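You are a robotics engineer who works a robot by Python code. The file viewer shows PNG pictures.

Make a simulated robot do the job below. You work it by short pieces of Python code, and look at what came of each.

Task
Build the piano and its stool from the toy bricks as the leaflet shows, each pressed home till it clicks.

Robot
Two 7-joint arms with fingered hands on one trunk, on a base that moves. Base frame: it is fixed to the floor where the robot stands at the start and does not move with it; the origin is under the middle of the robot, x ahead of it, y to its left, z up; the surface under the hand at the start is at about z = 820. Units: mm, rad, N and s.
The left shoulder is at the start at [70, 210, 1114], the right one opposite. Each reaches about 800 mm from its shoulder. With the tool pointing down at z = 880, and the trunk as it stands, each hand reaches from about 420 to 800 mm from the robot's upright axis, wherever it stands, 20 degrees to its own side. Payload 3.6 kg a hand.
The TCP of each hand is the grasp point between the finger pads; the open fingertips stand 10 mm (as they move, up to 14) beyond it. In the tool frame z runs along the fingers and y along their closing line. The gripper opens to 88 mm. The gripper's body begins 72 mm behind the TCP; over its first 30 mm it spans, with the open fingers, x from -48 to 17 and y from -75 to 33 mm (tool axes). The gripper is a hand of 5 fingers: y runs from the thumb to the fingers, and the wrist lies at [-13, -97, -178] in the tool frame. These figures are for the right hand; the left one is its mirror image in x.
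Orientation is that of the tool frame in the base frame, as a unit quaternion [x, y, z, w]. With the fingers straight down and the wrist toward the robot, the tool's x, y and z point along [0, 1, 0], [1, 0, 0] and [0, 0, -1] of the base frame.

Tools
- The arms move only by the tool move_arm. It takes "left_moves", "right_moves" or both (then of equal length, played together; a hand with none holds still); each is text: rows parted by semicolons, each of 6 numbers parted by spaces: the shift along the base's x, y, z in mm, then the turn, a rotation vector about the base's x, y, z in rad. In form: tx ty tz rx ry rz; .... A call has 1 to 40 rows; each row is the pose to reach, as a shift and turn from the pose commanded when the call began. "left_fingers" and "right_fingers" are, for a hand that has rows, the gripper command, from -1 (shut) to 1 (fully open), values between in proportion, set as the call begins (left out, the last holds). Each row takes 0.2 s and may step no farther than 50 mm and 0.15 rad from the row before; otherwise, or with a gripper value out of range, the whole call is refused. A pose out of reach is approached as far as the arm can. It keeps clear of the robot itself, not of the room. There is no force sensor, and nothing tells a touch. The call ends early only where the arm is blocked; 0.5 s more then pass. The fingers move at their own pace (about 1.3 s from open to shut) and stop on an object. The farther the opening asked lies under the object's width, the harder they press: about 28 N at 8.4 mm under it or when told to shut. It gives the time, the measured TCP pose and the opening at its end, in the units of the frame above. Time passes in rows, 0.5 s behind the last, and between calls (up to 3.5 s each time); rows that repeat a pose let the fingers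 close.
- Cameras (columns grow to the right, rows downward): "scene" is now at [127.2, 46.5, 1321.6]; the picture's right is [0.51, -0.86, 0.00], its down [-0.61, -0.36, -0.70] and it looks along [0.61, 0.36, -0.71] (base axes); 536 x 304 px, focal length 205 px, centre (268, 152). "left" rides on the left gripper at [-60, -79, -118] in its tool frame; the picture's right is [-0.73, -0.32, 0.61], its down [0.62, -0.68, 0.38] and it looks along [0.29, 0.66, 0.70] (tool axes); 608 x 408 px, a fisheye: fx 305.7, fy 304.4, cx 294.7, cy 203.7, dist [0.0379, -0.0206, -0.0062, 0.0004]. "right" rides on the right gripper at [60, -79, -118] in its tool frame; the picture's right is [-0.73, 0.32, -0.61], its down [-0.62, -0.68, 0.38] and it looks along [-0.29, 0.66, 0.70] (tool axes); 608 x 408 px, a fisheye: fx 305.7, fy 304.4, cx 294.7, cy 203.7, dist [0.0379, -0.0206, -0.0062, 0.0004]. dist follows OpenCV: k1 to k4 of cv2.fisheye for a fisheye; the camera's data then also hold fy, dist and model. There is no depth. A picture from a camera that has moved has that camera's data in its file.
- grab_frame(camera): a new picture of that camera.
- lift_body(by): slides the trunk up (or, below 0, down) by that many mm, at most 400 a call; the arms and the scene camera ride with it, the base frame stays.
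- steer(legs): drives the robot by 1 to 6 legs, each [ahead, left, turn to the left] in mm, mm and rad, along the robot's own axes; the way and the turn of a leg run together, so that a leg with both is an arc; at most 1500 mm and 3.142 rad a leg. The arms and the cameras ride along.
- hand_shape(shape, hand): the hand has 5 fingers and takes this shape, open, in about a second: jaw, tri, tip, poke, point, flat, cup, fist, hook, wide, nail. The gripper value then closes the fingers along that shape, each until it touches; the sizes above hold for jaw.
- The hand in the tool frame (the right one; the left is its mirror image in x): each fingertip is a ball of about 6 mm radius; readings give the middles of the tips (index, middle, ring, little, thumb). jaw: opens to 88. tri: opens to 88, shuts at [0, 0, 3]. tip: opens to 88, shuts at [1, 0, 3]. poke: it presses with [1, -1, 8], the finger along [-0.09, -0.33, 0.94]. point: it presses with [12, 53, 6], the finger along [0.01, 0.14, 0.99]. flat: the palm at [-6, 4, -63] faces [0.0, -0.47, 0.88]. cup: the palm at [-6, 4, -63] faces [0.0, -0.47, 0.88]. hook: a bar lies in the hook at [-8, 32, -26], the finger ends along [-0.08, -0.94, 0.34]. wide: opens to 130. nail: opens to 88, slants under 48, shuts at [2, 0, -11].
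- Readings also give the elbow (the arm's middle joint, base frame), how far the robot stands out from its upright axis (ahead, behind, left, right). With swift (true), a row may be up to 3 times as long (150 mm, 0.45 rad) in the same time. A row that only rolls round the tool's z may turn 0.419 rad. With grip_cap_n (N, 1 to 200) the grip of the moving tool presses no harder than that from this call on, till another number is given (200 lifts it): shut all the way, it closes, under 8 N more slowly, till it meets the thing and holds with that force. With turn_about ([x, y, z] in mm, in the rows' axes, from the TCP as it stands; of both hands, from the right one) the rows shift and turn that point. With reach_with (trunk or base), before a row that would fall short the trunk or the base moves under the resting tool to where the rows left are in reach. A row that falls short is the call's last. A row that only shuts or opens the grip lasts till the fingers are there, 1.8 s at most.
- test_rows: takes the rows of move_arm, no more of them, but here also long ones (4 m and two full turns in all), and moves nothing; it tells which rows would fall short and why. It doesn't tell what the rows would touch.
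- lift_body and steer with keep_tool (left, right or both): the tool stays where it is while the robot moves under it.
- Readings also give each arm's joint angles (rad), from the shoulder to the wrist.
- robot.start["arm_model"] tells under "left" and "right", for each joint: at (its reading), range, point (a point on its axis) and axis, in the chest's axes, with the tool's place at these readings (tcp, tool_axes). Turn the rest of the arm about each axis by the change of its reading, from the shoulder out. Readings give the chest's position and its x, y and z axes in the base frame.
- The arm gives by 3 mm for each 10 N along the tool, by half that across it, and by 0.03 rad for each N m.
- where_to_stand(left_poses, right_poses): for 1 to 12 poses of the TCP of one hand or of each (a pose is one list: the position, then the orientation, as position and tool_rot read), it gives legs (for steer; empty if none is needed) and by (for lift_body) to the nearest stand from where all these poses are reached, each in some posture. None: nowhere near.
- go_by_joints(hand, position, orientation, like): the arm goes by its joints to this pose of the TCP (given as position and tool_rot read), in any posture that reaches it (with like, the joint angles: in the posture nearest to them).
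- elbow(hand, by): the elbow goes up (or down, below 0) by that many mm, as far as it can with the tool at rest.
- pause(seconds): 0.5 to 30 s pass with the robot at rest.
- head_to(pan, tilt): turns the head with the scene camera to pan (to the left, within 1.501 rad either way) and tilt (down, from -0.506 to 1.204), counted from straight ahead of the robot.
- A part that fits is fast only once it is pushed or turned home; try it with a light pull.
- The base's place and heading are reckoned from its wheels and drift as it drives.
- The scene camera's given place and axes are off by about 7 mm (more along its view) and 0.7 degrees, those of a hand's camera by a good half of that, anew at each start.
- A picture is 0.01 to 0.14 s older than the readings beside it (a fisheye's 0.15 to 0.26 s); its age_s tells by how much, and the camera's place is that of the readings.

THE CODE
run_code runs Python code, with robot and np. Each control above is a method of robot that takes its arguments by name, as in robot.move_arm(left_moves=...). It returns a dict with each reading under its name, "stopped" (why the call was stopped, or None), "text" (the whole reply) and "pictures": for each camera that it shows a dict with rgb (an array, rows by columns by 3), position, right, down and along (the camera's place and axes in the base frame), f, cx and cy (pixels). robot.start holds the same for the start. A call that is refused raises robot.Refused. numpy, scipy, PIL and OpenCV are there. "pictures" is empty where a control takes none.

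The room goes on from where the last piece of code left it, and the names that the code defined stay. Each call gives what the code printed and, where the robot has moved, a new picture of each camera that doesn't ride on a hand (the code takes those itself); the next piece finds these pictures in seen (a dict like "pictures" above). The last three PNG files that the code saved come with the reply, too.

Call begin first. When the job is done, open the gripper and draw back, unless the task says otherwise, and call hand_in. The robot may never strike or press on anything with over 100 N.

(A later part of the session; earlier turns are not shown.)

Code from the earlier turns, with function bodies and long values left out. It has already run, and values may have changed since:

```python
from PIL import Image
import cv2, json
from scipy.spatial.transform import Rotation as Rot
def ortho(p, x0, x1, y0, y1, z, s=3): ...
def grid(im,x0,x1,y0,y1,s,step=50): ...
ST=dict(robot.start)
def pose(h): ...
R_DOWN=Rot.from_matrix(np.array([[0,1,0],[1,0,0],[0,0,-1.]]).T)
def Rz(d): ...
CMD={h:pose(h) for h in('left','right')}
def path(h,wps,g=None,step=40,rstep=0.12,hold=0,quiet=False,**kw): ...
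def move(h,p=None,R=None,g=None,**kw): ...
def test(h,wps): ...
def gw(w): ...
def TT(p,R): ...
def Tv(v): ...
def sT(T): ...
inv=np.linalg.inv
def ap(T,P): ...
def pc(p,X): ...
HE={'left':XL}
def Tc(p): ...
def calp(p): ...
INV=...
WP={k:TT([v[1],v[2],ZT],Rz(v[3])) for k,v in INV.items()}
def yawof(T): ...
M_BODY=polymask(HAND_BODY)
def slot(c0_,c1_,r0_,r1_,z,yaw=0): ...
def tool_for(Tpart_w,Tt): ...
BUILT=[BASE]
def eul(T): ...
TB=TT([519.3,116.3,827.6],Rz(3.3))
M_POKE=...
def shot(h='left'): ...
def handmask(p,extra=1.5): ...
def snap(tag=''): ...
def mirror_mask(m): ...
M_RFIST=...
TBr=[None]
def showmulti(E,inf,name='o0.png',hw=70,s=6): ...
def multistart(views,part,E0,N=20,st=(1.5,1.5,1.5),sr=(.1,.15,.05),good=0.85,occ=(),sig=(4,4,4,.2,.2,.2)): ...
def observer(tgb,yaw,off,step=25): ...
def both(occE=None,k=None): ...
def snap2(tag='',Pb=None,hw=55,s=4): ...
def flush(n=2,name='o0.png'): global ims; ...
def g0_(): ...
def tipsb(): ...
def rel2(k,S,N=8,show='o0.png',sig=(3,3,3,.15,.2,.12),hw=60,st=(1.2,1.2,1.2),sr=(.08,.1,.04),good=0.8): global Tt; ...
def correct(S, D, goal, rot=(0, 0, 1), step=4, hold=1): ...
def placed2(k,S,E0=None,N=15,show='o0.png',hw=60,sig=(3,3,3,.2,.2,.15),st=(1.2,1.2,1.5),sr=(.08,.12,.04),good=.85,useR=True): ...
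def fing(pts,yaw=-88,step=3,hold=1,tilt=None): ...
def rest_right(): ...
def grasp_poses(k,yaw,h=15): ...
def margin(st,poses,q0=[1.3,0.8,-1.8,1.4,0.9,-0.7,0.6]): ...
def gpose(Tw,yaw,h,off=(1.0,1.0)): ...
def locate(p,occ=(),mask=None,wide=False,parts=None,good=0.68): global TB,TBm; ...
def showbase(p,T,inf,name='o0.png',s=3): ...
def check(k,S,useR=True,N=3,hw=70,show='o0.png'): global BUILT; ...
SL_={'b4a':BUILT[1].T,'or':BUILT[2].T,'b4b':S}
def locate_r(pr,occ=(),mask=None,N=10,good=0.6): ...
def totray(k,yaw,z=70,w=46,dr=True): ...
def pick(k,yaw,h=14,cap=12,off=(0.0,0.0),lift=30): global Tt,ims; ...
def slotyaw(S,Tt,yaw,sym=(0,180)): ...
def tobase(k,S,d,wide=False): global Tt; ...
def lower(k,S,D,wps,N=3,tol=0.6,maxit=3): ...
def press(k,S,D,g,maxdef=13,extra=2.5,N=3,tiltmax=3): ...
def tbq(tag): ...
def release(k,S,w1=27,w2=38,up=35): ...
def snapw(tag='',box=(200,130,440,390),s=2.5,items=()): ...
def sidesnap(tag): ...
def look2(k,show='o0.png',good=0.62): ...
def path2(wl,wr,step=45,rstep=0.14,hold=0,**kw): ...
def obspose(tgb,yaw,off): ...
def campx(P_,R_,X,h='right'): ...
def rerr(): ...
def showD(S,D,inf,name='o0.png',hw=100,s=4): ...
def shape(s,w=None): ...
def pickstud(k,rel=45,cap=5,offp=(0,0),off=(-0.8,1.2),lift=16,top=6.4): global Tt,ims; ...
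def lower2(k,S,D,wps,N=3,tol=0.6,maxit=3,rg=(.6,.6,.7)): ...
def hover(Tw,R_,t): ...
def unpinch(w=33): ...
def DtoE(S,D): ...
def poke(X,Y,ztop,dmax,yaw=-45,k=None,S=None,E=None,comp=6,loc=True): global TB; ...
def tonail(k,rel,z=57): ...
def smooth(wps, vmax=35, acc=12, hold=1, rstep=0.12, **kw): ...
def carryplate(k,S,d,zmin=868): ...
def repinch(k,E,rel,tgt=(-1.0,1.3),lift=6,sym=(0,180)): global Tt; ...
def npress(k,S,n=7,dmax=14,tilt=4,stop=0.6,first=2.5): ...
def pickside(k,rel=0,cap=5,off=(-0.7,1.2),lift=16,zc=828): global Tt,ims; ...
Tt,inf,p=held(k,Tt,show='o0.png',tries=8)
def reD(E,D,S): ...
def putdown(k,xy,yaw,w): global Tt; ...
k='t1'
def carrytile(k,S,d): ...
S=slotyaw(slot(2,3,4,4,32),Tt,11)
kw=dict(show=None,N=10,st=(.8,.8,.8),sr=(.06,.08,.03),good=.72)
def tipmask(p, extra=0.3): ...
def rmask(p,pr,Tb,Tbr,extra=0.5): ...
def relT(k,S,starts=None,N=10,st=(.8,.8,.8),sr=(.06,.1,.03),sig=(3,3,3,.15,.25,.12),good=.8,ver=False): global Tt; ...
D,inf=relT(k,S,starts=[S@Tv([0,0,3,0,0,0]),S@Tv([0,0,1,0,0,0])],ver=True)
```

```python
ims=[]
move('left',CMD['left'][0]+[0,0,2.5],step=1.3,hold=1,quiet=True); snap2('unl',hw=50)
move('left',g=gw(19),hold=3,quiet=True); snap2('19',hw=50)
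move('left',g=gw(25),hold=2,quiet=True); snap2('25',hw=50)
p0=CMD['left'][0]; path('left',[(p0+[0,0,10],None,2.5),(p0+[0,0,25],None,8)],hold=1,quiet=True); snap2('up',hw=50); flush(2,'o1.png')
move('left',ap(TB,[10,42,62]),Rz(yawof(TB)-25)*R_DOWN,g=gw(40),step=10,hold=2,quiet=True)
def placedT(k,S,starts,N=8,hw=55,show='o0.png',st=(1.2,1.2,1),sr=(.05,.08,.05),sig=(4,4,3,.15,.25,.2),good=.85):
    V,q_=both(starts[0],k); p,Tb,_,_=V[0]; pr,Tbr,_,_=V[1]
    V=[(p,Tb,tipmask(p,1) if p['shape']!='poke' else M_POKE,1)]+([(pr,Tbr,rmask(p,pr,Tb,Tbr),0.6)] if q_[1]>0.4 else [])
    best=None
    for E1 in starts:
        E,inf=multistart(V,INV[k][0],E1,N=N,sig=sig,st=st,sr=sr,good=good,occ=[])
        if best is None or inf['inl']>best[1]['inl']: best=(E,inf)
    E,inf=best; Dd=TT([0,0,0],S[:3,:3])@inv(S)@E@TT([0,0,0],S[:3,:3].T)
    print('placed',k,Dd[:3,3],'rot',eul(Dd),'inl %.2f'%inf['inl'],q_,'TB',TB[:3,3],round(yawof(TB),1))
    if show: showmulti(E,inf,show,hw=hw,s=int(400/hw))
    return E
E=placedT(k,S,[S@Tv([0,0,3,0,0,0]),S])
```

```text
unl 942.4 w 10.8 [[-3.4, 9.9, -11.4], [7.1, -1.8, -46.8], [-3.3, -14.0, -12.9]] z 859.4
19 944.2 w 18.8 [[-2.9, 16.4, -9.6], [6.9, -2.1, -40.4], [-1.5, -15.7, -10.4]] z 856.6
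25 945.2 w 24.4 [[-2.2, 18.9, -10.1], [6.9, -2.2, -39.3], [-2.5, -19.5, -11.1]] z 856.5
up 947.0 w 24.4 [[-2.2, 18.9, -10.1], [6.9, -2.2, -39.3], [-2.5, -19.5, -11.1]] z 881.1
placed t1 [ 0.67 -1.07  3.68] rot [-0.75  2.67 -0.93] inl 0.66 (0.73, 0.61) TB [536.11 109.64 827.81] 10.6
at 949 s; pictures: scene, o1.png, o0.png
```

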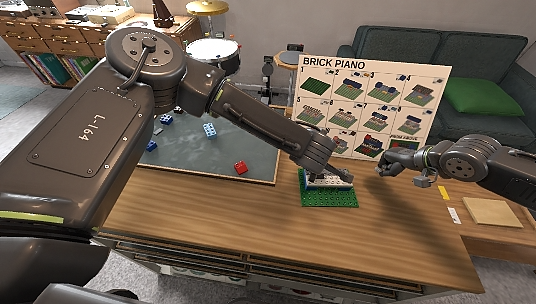

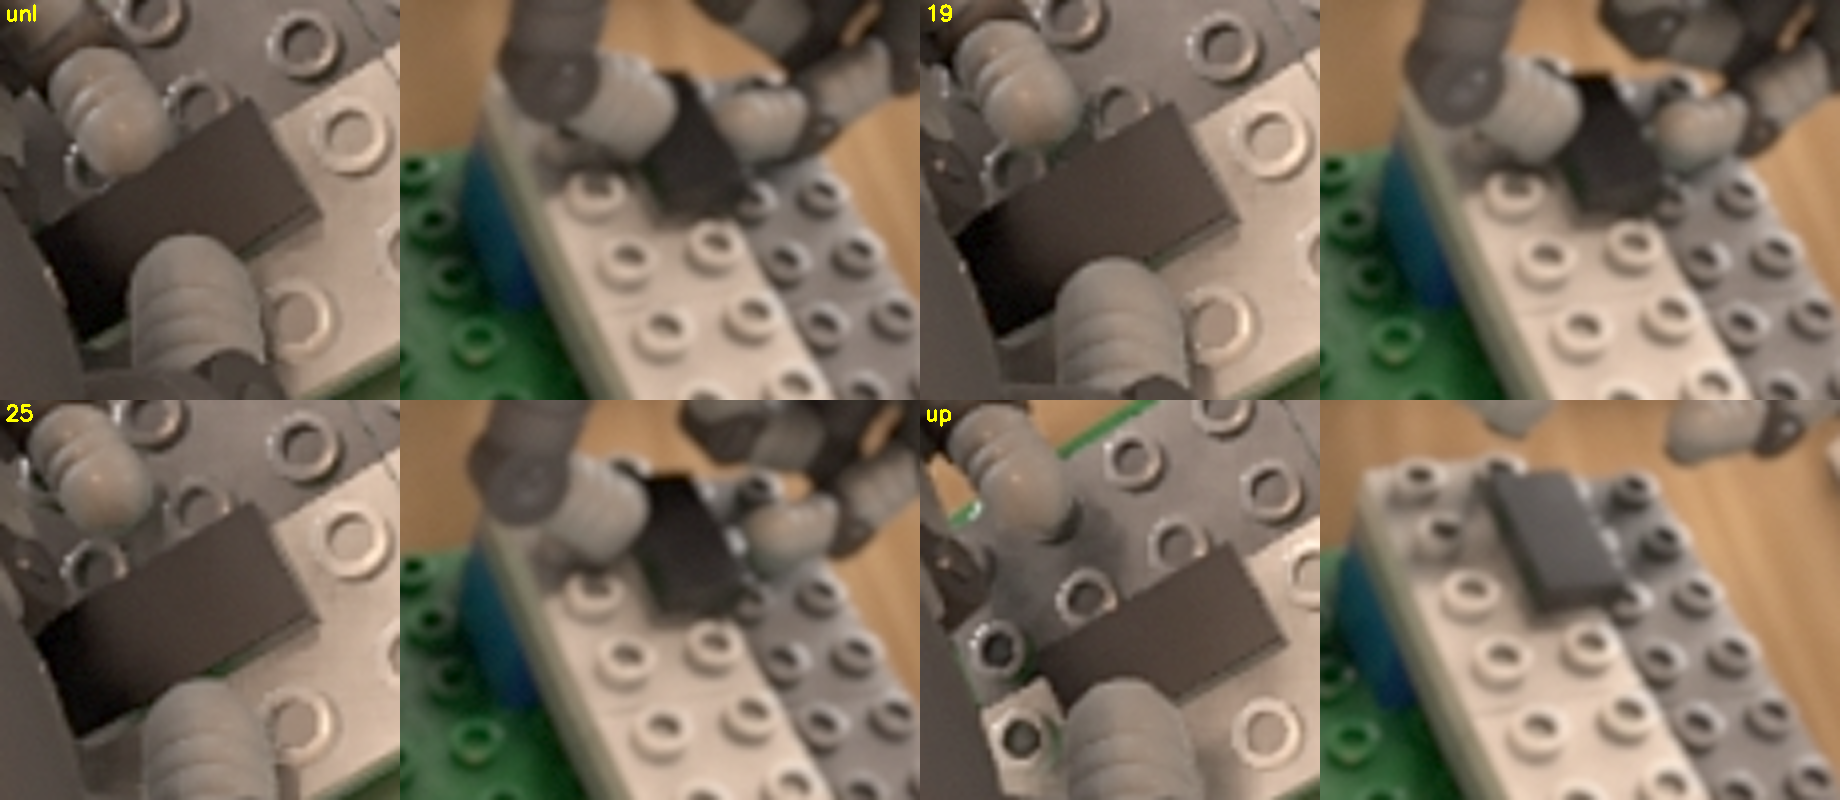

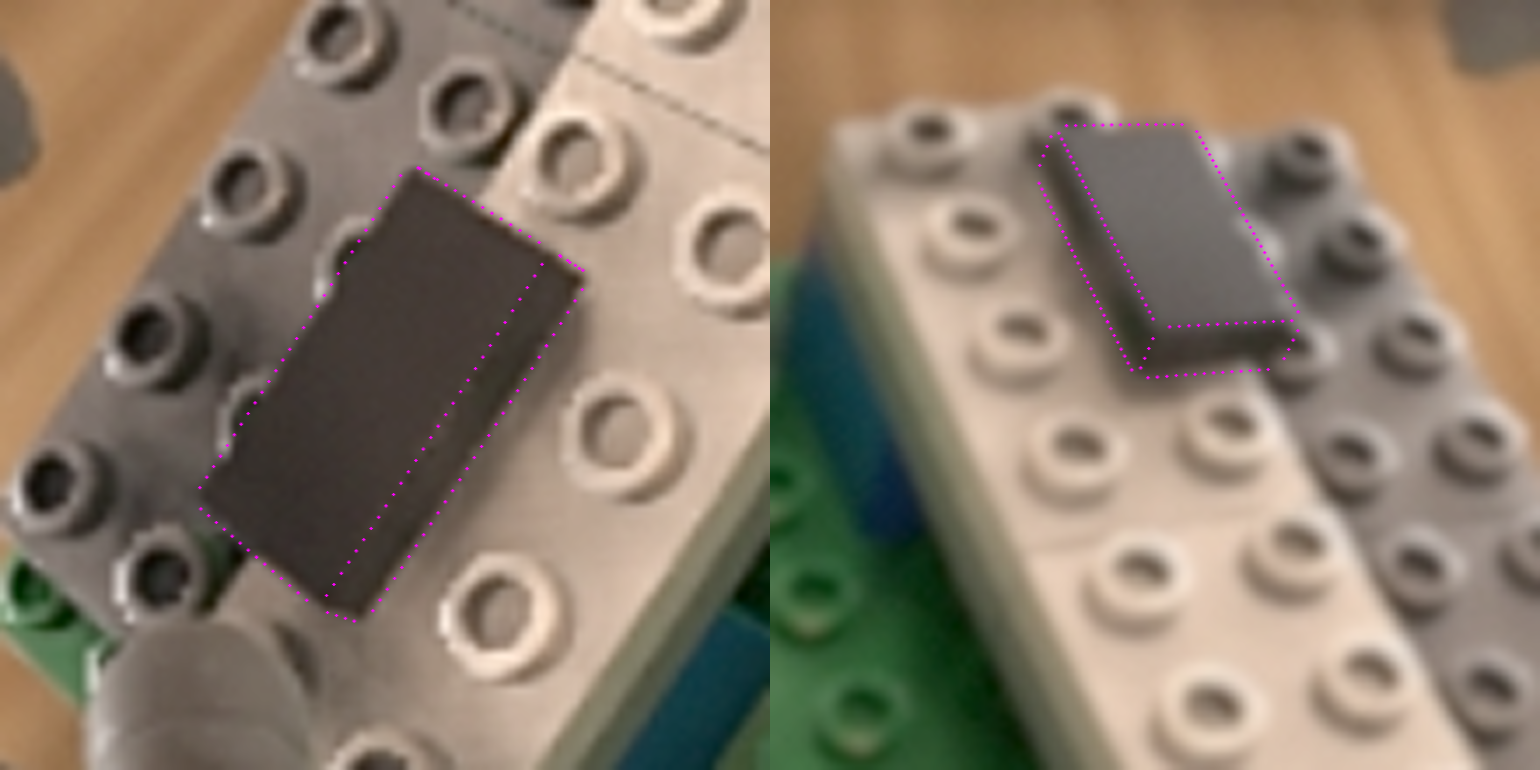

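```python
move('left',CMD['left'][0]+[0,0,15],step=15,quiet=True); shape('poke')
fing([(8.5,31,66,15)],yaw=-60)
poke(8.5,31.2,42,7,yaw=-60,k=k,S=S,E=E,comp=3)
fing([(20,45,68,10)],yaw=-60)
E=placedT(k,S,[S,S@Tv([0,0,3,0,0,0])])
```

```text
poke 8.5 31.2 [(42.1, 1.4), (39.5, 2.8), (39.0, 6.3)]
placed t1 [-0.17 -0.07  0.33] rot [0.54 0.92 0.75] inl 0.75 (0.71, 0.61) TB [537.82 111.33 827.15] 11.5
at 962 s; pictures: scene, o0.png
```

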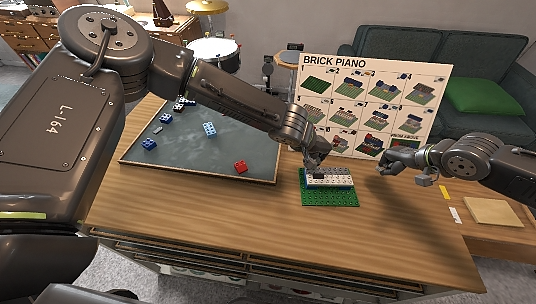

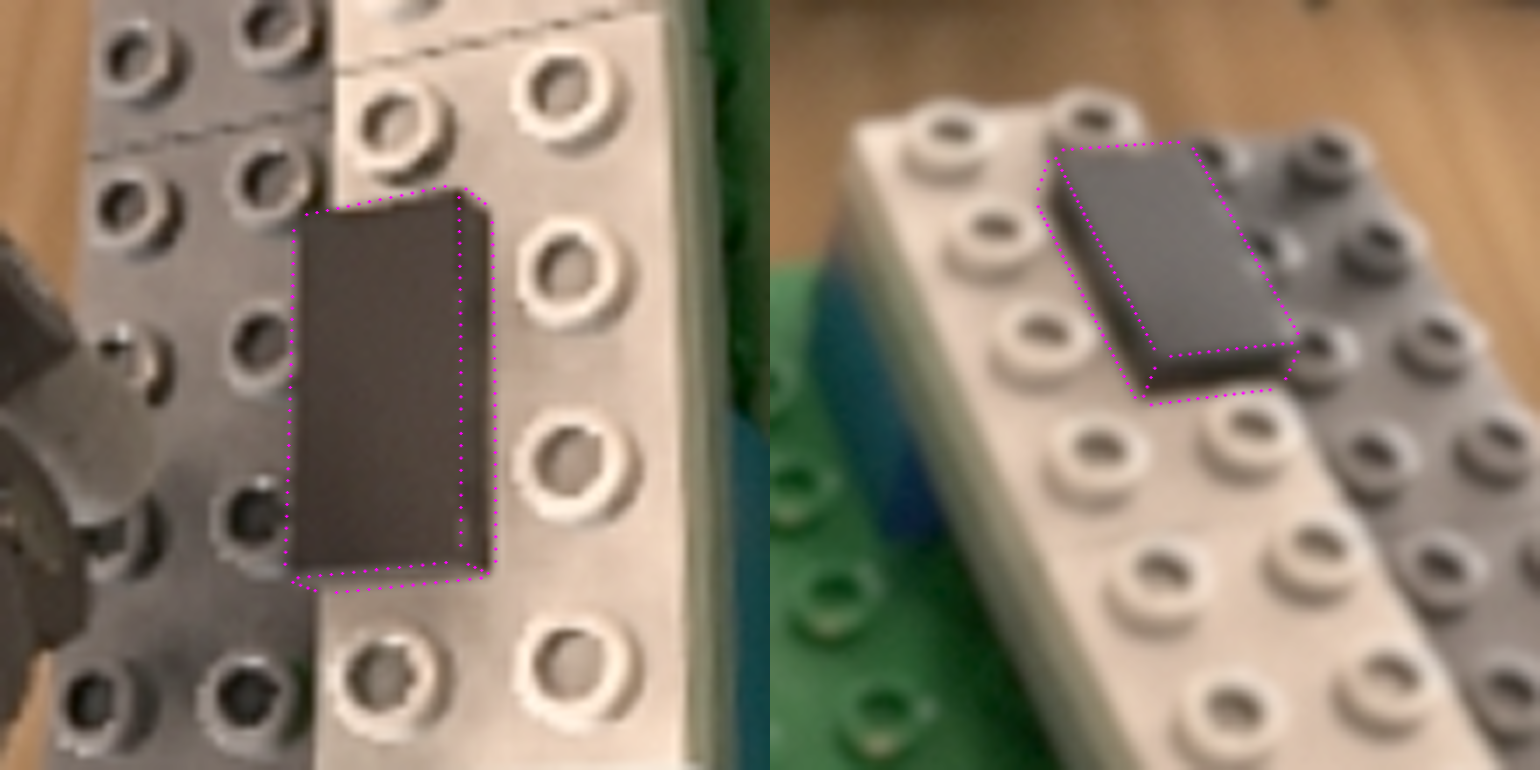

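```python
poke(8,32,38.4,9,yaw=-60,k=k,S=S,E=E,comp=4,loc=False)
fing([(20,45,68,10)],yaw=-60)
E=placedT(k,S,[S],show=None)
BUILT.append(INV[k][0].at(S)); SL_[k]=S
move('left',CMD['left'][0]+[0,0,35],step=20,quiet=True); shape('nail',26)
k='t2'; print(sT(WP[k])); Tw=tonail(k,0,z=60); print(ST['left_joint angles'])
p=shot(); im=ortho(calp(p),560,760,620,790,834,s=4); Image.fromarray(grid(im,560,760,620,790,4,step=20)).save('o1.png')
```

```text
poke 8 32 [(36.8, -0.5), (37.7, 4.4), (38.3, 9.0)]
placed t1 [-0.1  -0.18  0.32] rot [0.18 0.31 0.48] inl 0.71 (0.72, 0.63) TB [536.46 109.44 827.05] 11.6
[629.61 708.56 827.5 ] rot [ 0.    0.   79.92]
t2 [626.92 716.13 826.74] rot [ 0.    0.11 72.97] 0.68
[1.833, 0.864, -2.332, 1.208, 1.262, -1.218, 1.859]
at 982 s; pictures: scene, o0.png, o1.png
```

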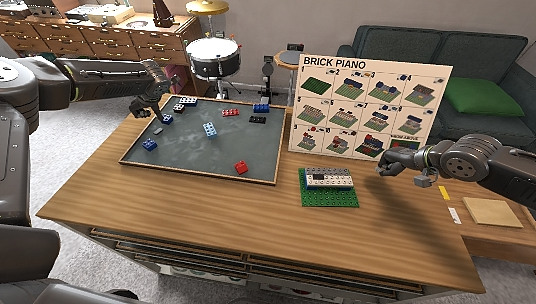

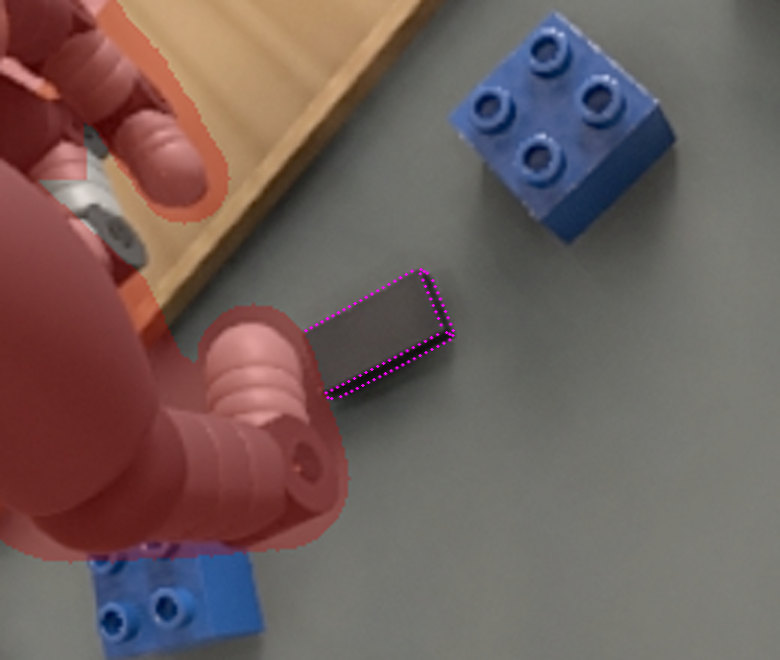

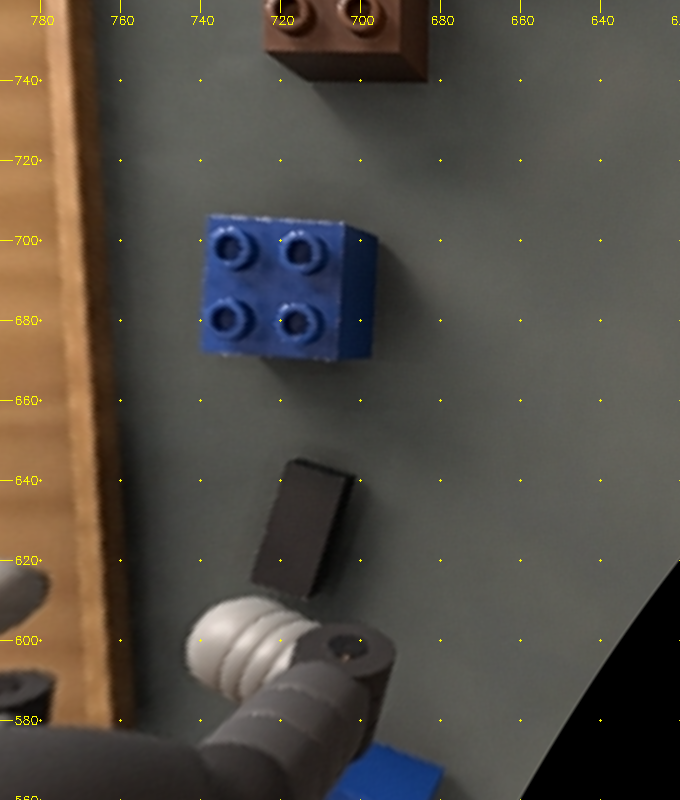

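```python
Pr,Rr=obspose([8,-32,40],35,[-75,-170,135]); print(Pr,campx(Pr,Rr,ap(TB,[8,-32,38]))); move('right',Pr,Rr,step=25,hold=1,quiet=True)
ok=pickside(k,off=(-1.6,1.2)); print(ok)
```

```text
[575.01 -94.07 884.05] [144.68  34.24]
t2 [626.56 717.2  826.54] rot [ 0.05  0.21 73.35] 69 0.75 0.3 [0.4  0.26 0.67]
t2 [627.64 717.07 826.83] rot [ 0.1   0.2  72.64] 70 0.84 0.25 [0.39 0.26 0.59]
in tool [-2.67  1.39 10.17]
824.4 -0.0; 823.2 0.7; 822.0 1.7; 820.8 3.0; held [-0.67  1.83 -2.86] rot [-179.41   -0.52   91.44] 72 0.78 0.24 [1.21 0.64 1.7  0.99 1.   0.9 ] 26.2
down 989.3 w 26.2 [[-2.7, 19.0, -10.7], [7.5, -3.1, -40.2], [-2.0, -20.3, -11.1]] z 823.8 cmd 820.8
shut 990.4 w 14.1 [[-3.2, 11.4, -10.6], [7.5, -3.1, -40.2], [-2.0, -14.8, -11.9]] z 821.9 cmd 820.8
lift 991.3 w 11.0 [[-2.6, 9.9, -11.3], [7.3, -3.4, -47.1], [-1.7, -13.6, -10.4]] z 835.2 cmd 836.8
held [-1.04  0.72 -1.94] rot [-174.7     6.35   92.01] 47 0.86 0.2 [1.09 0.54 2.03 1.92 2.62 1.16] 11.0
True
at 991 s; pictures: scene, o0.png
```

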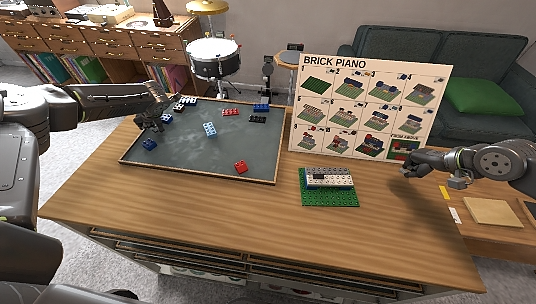

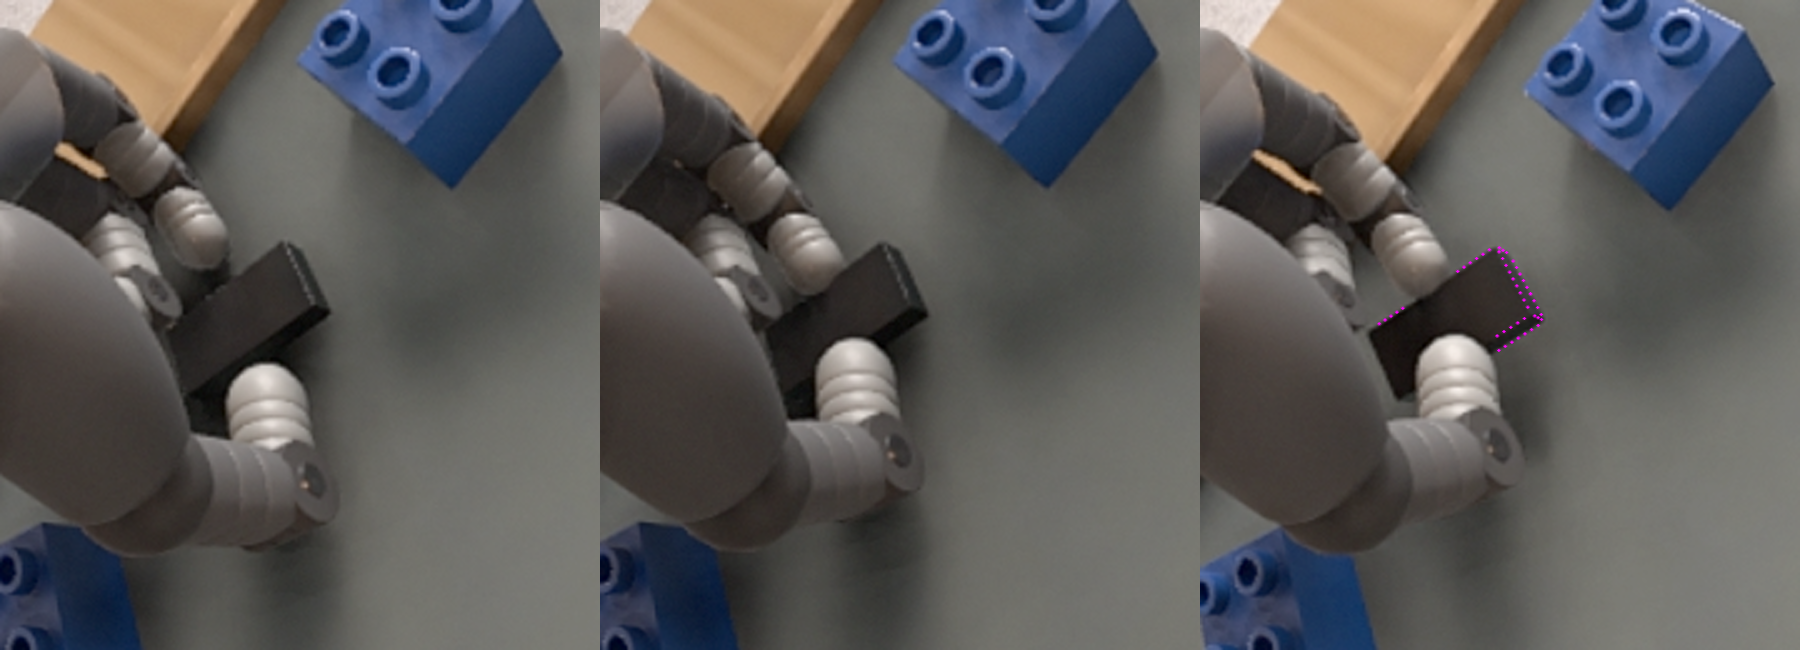

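```python
S=slotyaw(slot(6,7,4,4,32),Tt,11)
carrytile(k,S,[0,0,16])
if ST['left_grip_width']>5:
    Tb,infb=locate(shot(),occ=[INV[k][0].at(inv(HE['left'])@Tt)],wide=True)
    D,inf=relT(k,S,N=16)
    showD(S,D,inf,hw=55,s=7)
```

```text
9.8 996.2
relT [-1.06 -2.17 14.84] rot [ 20.08 -25.14  -9.1 ] | in hand [-0.84  0.88 -2.03] | inl 0.59 (0.69 0.60) w 9.8 t 996.2
at 996 s; pictures: scene, o0.png
```

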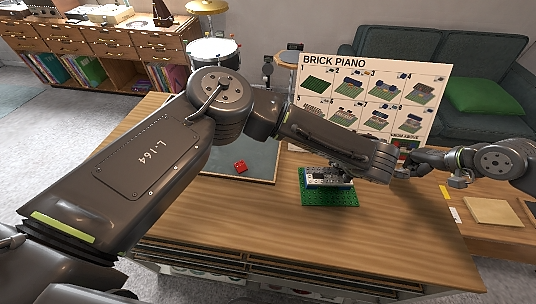

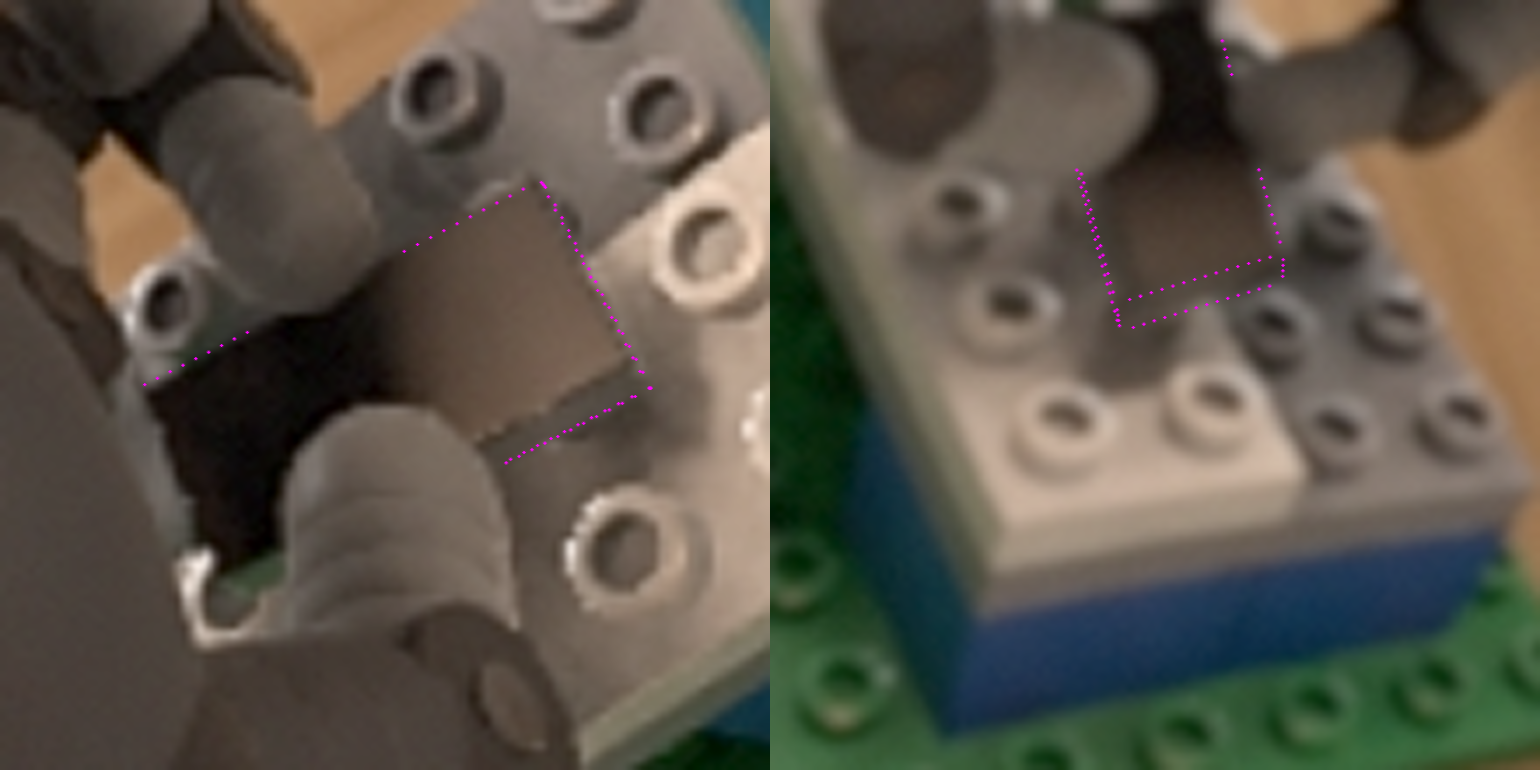

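```python
def EfromD(S,t,r): return DtoE(S,TT(t,Rot.from_euler('xyz',r,degrees=True)))
Tt=inv(TT(*CMD['left']))@TB@EfromD(S,[-1.5,-1.8,16],[10,-8,-6])
D,inf=relT(k,S,starts=[EfromD(S,[-1.5,-1.8,16],[14,-5,-6]),EfromD(S,[-1.5,-1.8,16],[14,-11,-6])],N=6,st=(.6,.6,.6),sr=(.03,.03,.03),sig=(3,3,3,.08,.05,.1),ver=True)
showD(S,D,inf,hw=55,s=7)
```

```text
[-1.77 -2.59 15.81] [17.04 -7.74 -4.16] 0.53
   [-1.91 -2.52 15.9 ] [18.35 -6.15 -3.31] 0.53
   [-1.64 -2.53 15.89] [18.3  -9.95 -4.68] 0.51
relT [-1.91 -2.52 15.9 ] rot [18.35 -6.15 -3.31] | in hand [-1.2   0.03 -3.1 ] | inl 0.53 (0.70 0.62) w 9.8 t 996.2
at 996 s; pictures: o0.png
```

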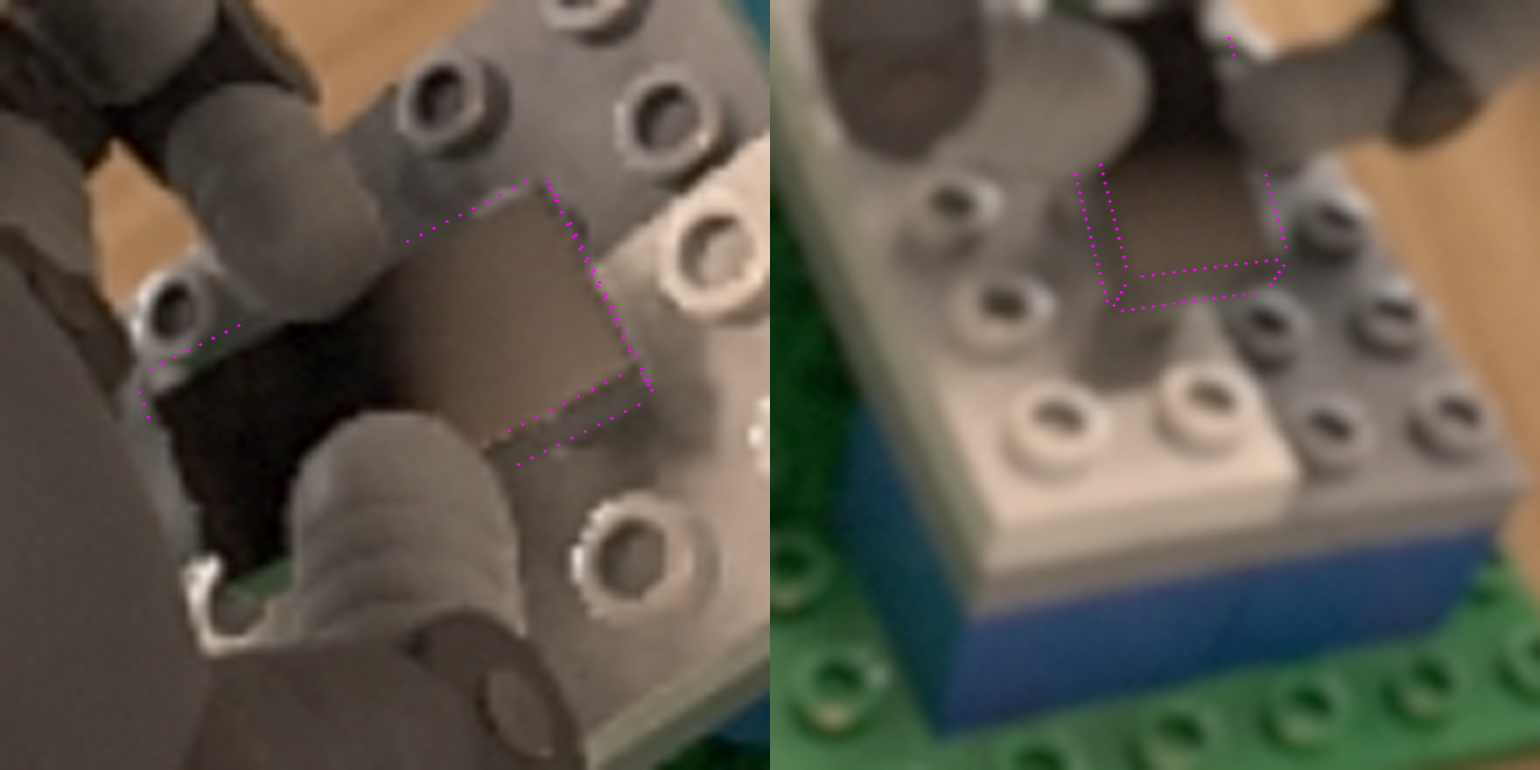

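```python
kT=dict(N=6,st=(.6,.6,.6),sr=(.04,.04,.03),sig=(3,3,3,.1,.06,.1))
correct(S,D,(0,0,11),rot=(.6,.8,.8),step=5); D,inf=relT(k,S,**kT)
correct(S,D,(0.1,0,7.3),rot=(.3,.5,.7),step=3); D,inf=relT(k,S,**kT)
showD(S,D,inf,hw=55,s=7)
```

```text
relT [ 0.19  0.72 10.27] rot [ 8.59 -0.27 -0.12] | in hand [-0.51 -0.1  -1.06] | inl 0.55 (0.69 0.59) w 9.4 t 998.0
relT [1.18 0.7  6.84] rot [6.45 2.21 0.23] | in hand [-0.4   0.01 -0.74] | inl 0.60 (0.71 0.60) w 9.4 t 998.9
at 999 s; pictures: scene, o0.png
```

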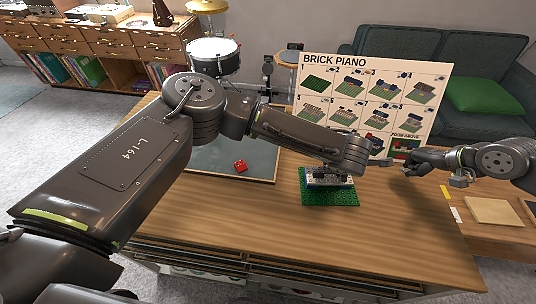

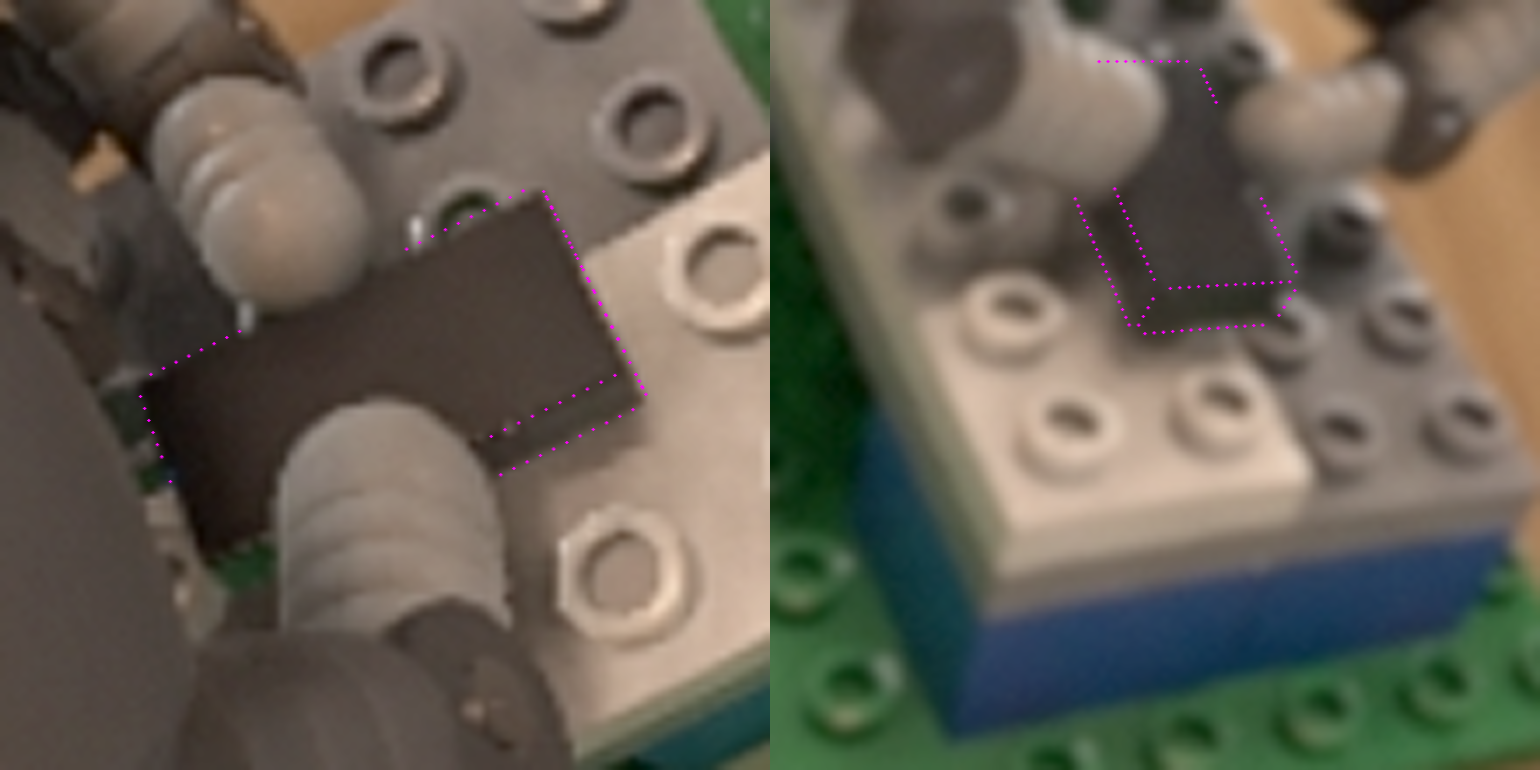

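```python
correct(S,D,(0.1,0.1,4.0),rot=(0,0,0),step=2); D,inf=relT(k,S,**kT)
if np.abs(D[:2,3]).max()>0.8:
    correct(S,D,(0.0,0.0,3.6),rot=(0,0,0),step=2); D,inf=relT(k,S,**kT)
move('left',CMD['left'][0]-[0,0,1.2],hold=1,quiet=True); D,inf=relT(k,S,**kT); print(pose('left')[0][2]-CMD['left'][0][2])
move('left',g=gw(19),hold=3,quiet=True); move('left',g=gw(25),hold=2,quiet=True)
p0=CMD['left'][0]; path('left',[(p0+[0,0,10],None,2.5),(p0+[0,0,25],None,8)],hold=1,quiet=True)
move('left',ap(TB,[10,-22,62]),Rz(yawof(TB)-25)*R_DOWN,g=gw(40),step=10,hold=2,quiet=True)
E=placedT(k,S,[S@Tv([0,0,3,0,0,0]),S])
```

```text
relT [-0.1   0.16  3.9 ] rot [5.04 6.13 1.44] | in hand [-0.46  0.01 -0.46] | inl 0.62 (0.72 0.60) w 9.4 t 999.7
relT [-0.26  0.1   3.64] rot [4.16 6.81 1.9 ] | in hand [-0.68 -0.24 -0.78] | inl 0.64 (0.72 0.60) w 9.4 t 1000.2
0.46533354870962285
placed t2 [-0.01 -0.09  3.29] rot [1.65 3.66 0.64] inl 0.66 (0.68, 0.67) TB [534.8  109.88 827.71] 11.0
at 1006 s; pictures: scene, o0.png
```

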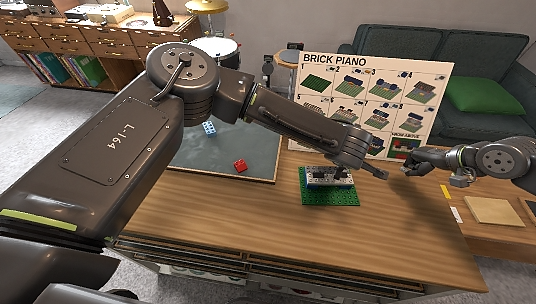

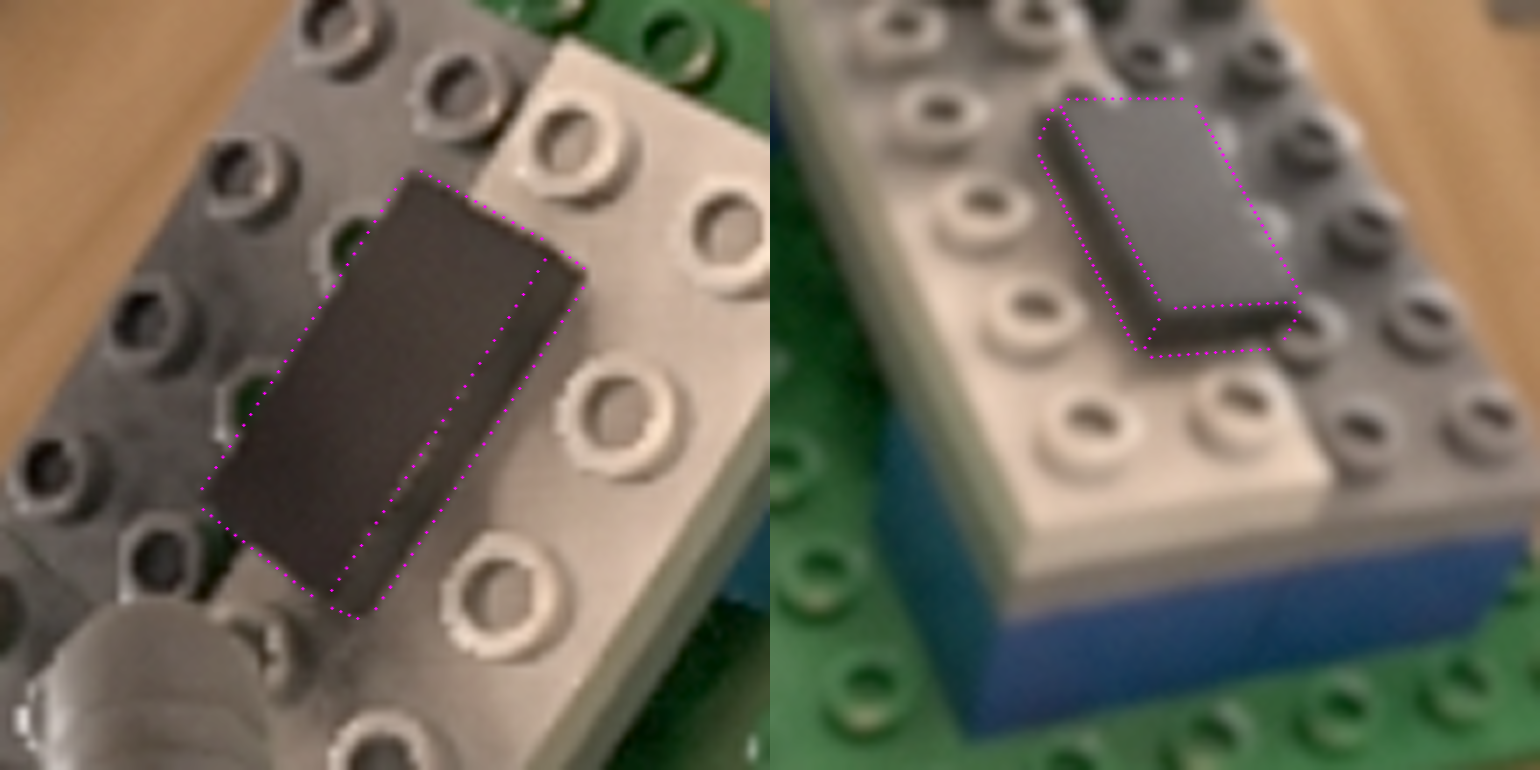

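```python
move('left',CMD['left'][0]+[0,0,15],step=15,quiet=True); shape('poke')
fing([(8,-32,66,15)],yaw=-60)
poke(8.2,-32.3,41.7,9,yaw=-60,k=k,S=S,E=E,comp=4)
fing([(20,-19,68,10)],yaw=-60)
E=placedT(k,S,[S,S@Tv([0,0,3,0,0,0])])
```

```text
poke 8.2 -32.3 [(42.2, 2.1), (39.1, 3.0), (38.5, 6.4), (38.3, 8.8)]
placed t2 [-0.21 -0.1   0.34] rot [0.24 0.42 0.4 ] inl 0.76 (0.73, 0.68) TB [536.55 109.28 827.64] 11.2
at 1022 s; pictures: scene, o0.png
```

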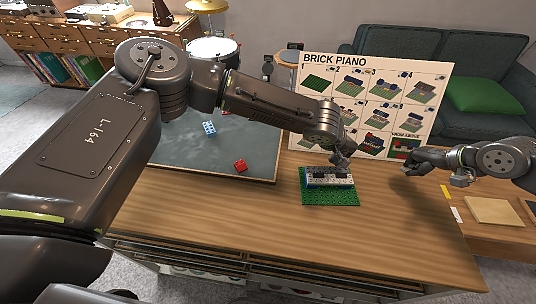

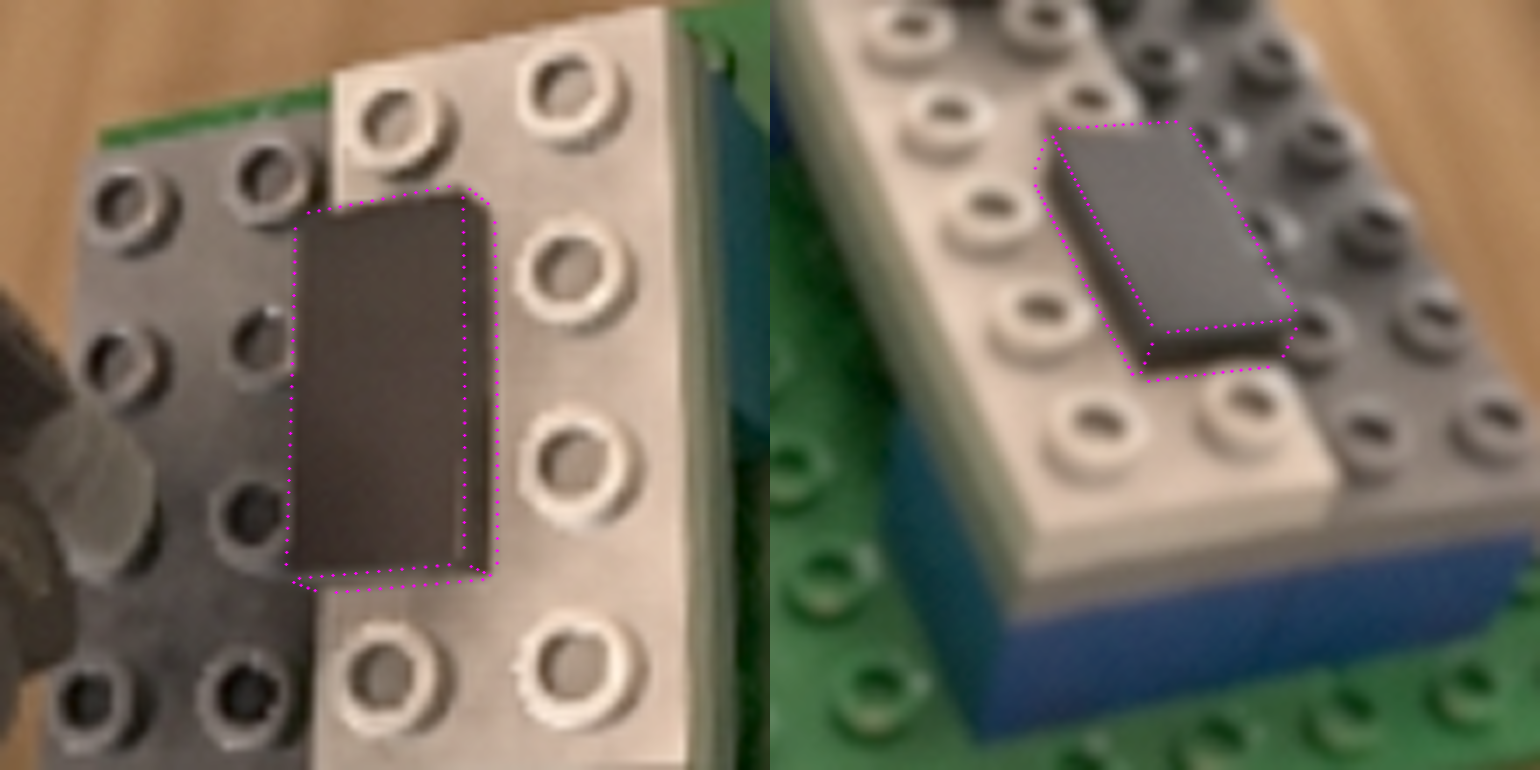

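```python
BUILT.append(INV[k][0].at(S)); SL_[k]=S
move('left',CMD['left'][0]+[0,0,35],step=20,quiet=True); shape('tri',46)
k='b2c'; totray(k,yawof(WP[k]),dr=False); look2(k)
Pr,Rr=obspose([32,48,45],5,[-130,-95,125]); t=test('right',[(Pr,Rr)]).split('\n')[0]; print(Pr,campx(Pr,Rr,ap(TB,[32,48,38])),t)
```

```text
b2c [556.37 698.78 827.87] rot [  0.01   0.08 -19.89] 214 0.82 0.22 [0.32 0.23 0.66]
b2c [556.33 698.78 827.93] rot [  0.03   0.14 -19.88] 0.83
[512.55  14.8  879.51] [138.55  50.16] every row is in reach
at 1031 s; pictures: scene, o0.png
```

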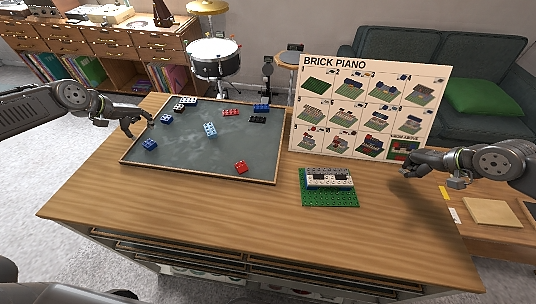

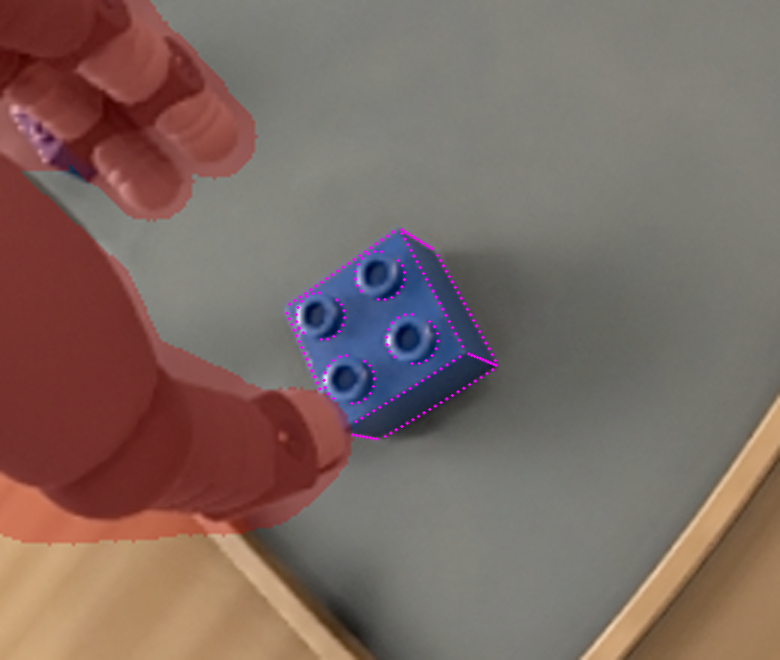

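```python
move('right',Pr,Rr,step=25,hold=1,quiet=True)
pick(k,yawof(WP[k]),h=17)
def tobase(k,S,d):
    p0,R0=CMD['left']; P_,R_=tool_for(TB@TT(d,np.eye(3))@S,Tt); R_=Rz(yawof(TT([0,0,0],R_*R_DOWN.inv())))*R_DOWN
    t=test('left',[(P_+[0,0,10],R_),(P_-[0,0,d[2]+12],R_)]).split('\n')[0]
    if 'every' not in t: print(t); return False
    top=max(o.T[2,3]+o.h for o in BUILT)+4.5; zt=max(P_[2]+3,828+top+14+Tt[2,3])
    wps=[([p0[0],p0[1],max(p0[2],890)],R0),([560,380,max(895,zt-15)],Rot.from_rotvec((R_*R0.inv()).as_rotvec()*.8)*R0),([540,250,zt],R_)] if p0[1]>300 else []
    smooth(wps+[([P_[0],P_[1],zt],R_),(P_,R_)],vmax=40); print(ST['left_joint angles'],ST['left_grip_width'])
    return ST['left_grip_width']>8
S=slotyaw(slot(1,2,5,6,25.6),Tt,-80,(0,90,180,270))
if Tt[2,3]<21.5 and tobase(k,S,[4,0,26]):
    Tb,infb=locate(shot(),occ=[INV[k][0].at(inv(HE['left'])@Tt)],wide=True); Tt[2,3]-=1.5
    D,inf=rel2(k,S,show=None,N=6,good=.7); showD(S,D,inf,'o1.png',hw=70,s=6)
```

```text
b2c [556.36 699.17 827.01] rot [  0.07   0.19 -20.15] 189 0.8 0.24 [0.36 0.22 0.57]
b2c [556.26 700.11 825.81] rot [  0.03   0.27 -20.1 ] 176 0.81 0.23 [0.36 0.21 0.49]
in tool [ 0.85 -0.41 19.19]
open 1036.0 45.8 [[-7.5, 29.3, 3.2], [7.3, 29.4, 2.4], [0.5, -29.4, 1.6]] z 845.0
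shut 1038.0 24.7 [[-7.0, 17.8, 3.6], [8.7, 17.9, 3.9], [-0.2, -21.0, 2.7]] z 845.2
lift 1039.3 24.7 [[-7.0, 17.8, 3.6], [8.7, 17.9, 3.9], [-0.2, -21.0, 2.7]] z 875.1
held [ 1.67  0.59 17.75] rot [-178.91   -0.41   89.08] 113 0.8 0.2 [0.53 0.27 0.82 0.51 0.74 0.38] 24.7
[1.534, 0.398, -1.756, 1.545, 1.754, -0.754, -0.354] 24.7
rel [ 6.23  0.38 29.28] rot [-0.05 -1.21 -0.35] | in hand [ 1.38 -0.12 16.11] | inl 0.63 (0.70 0.64) w 24.7 TB [534.27 109.42 825.98] t 1044.0
at 1044 s; pictures: scene, o0.png, o1.png
```

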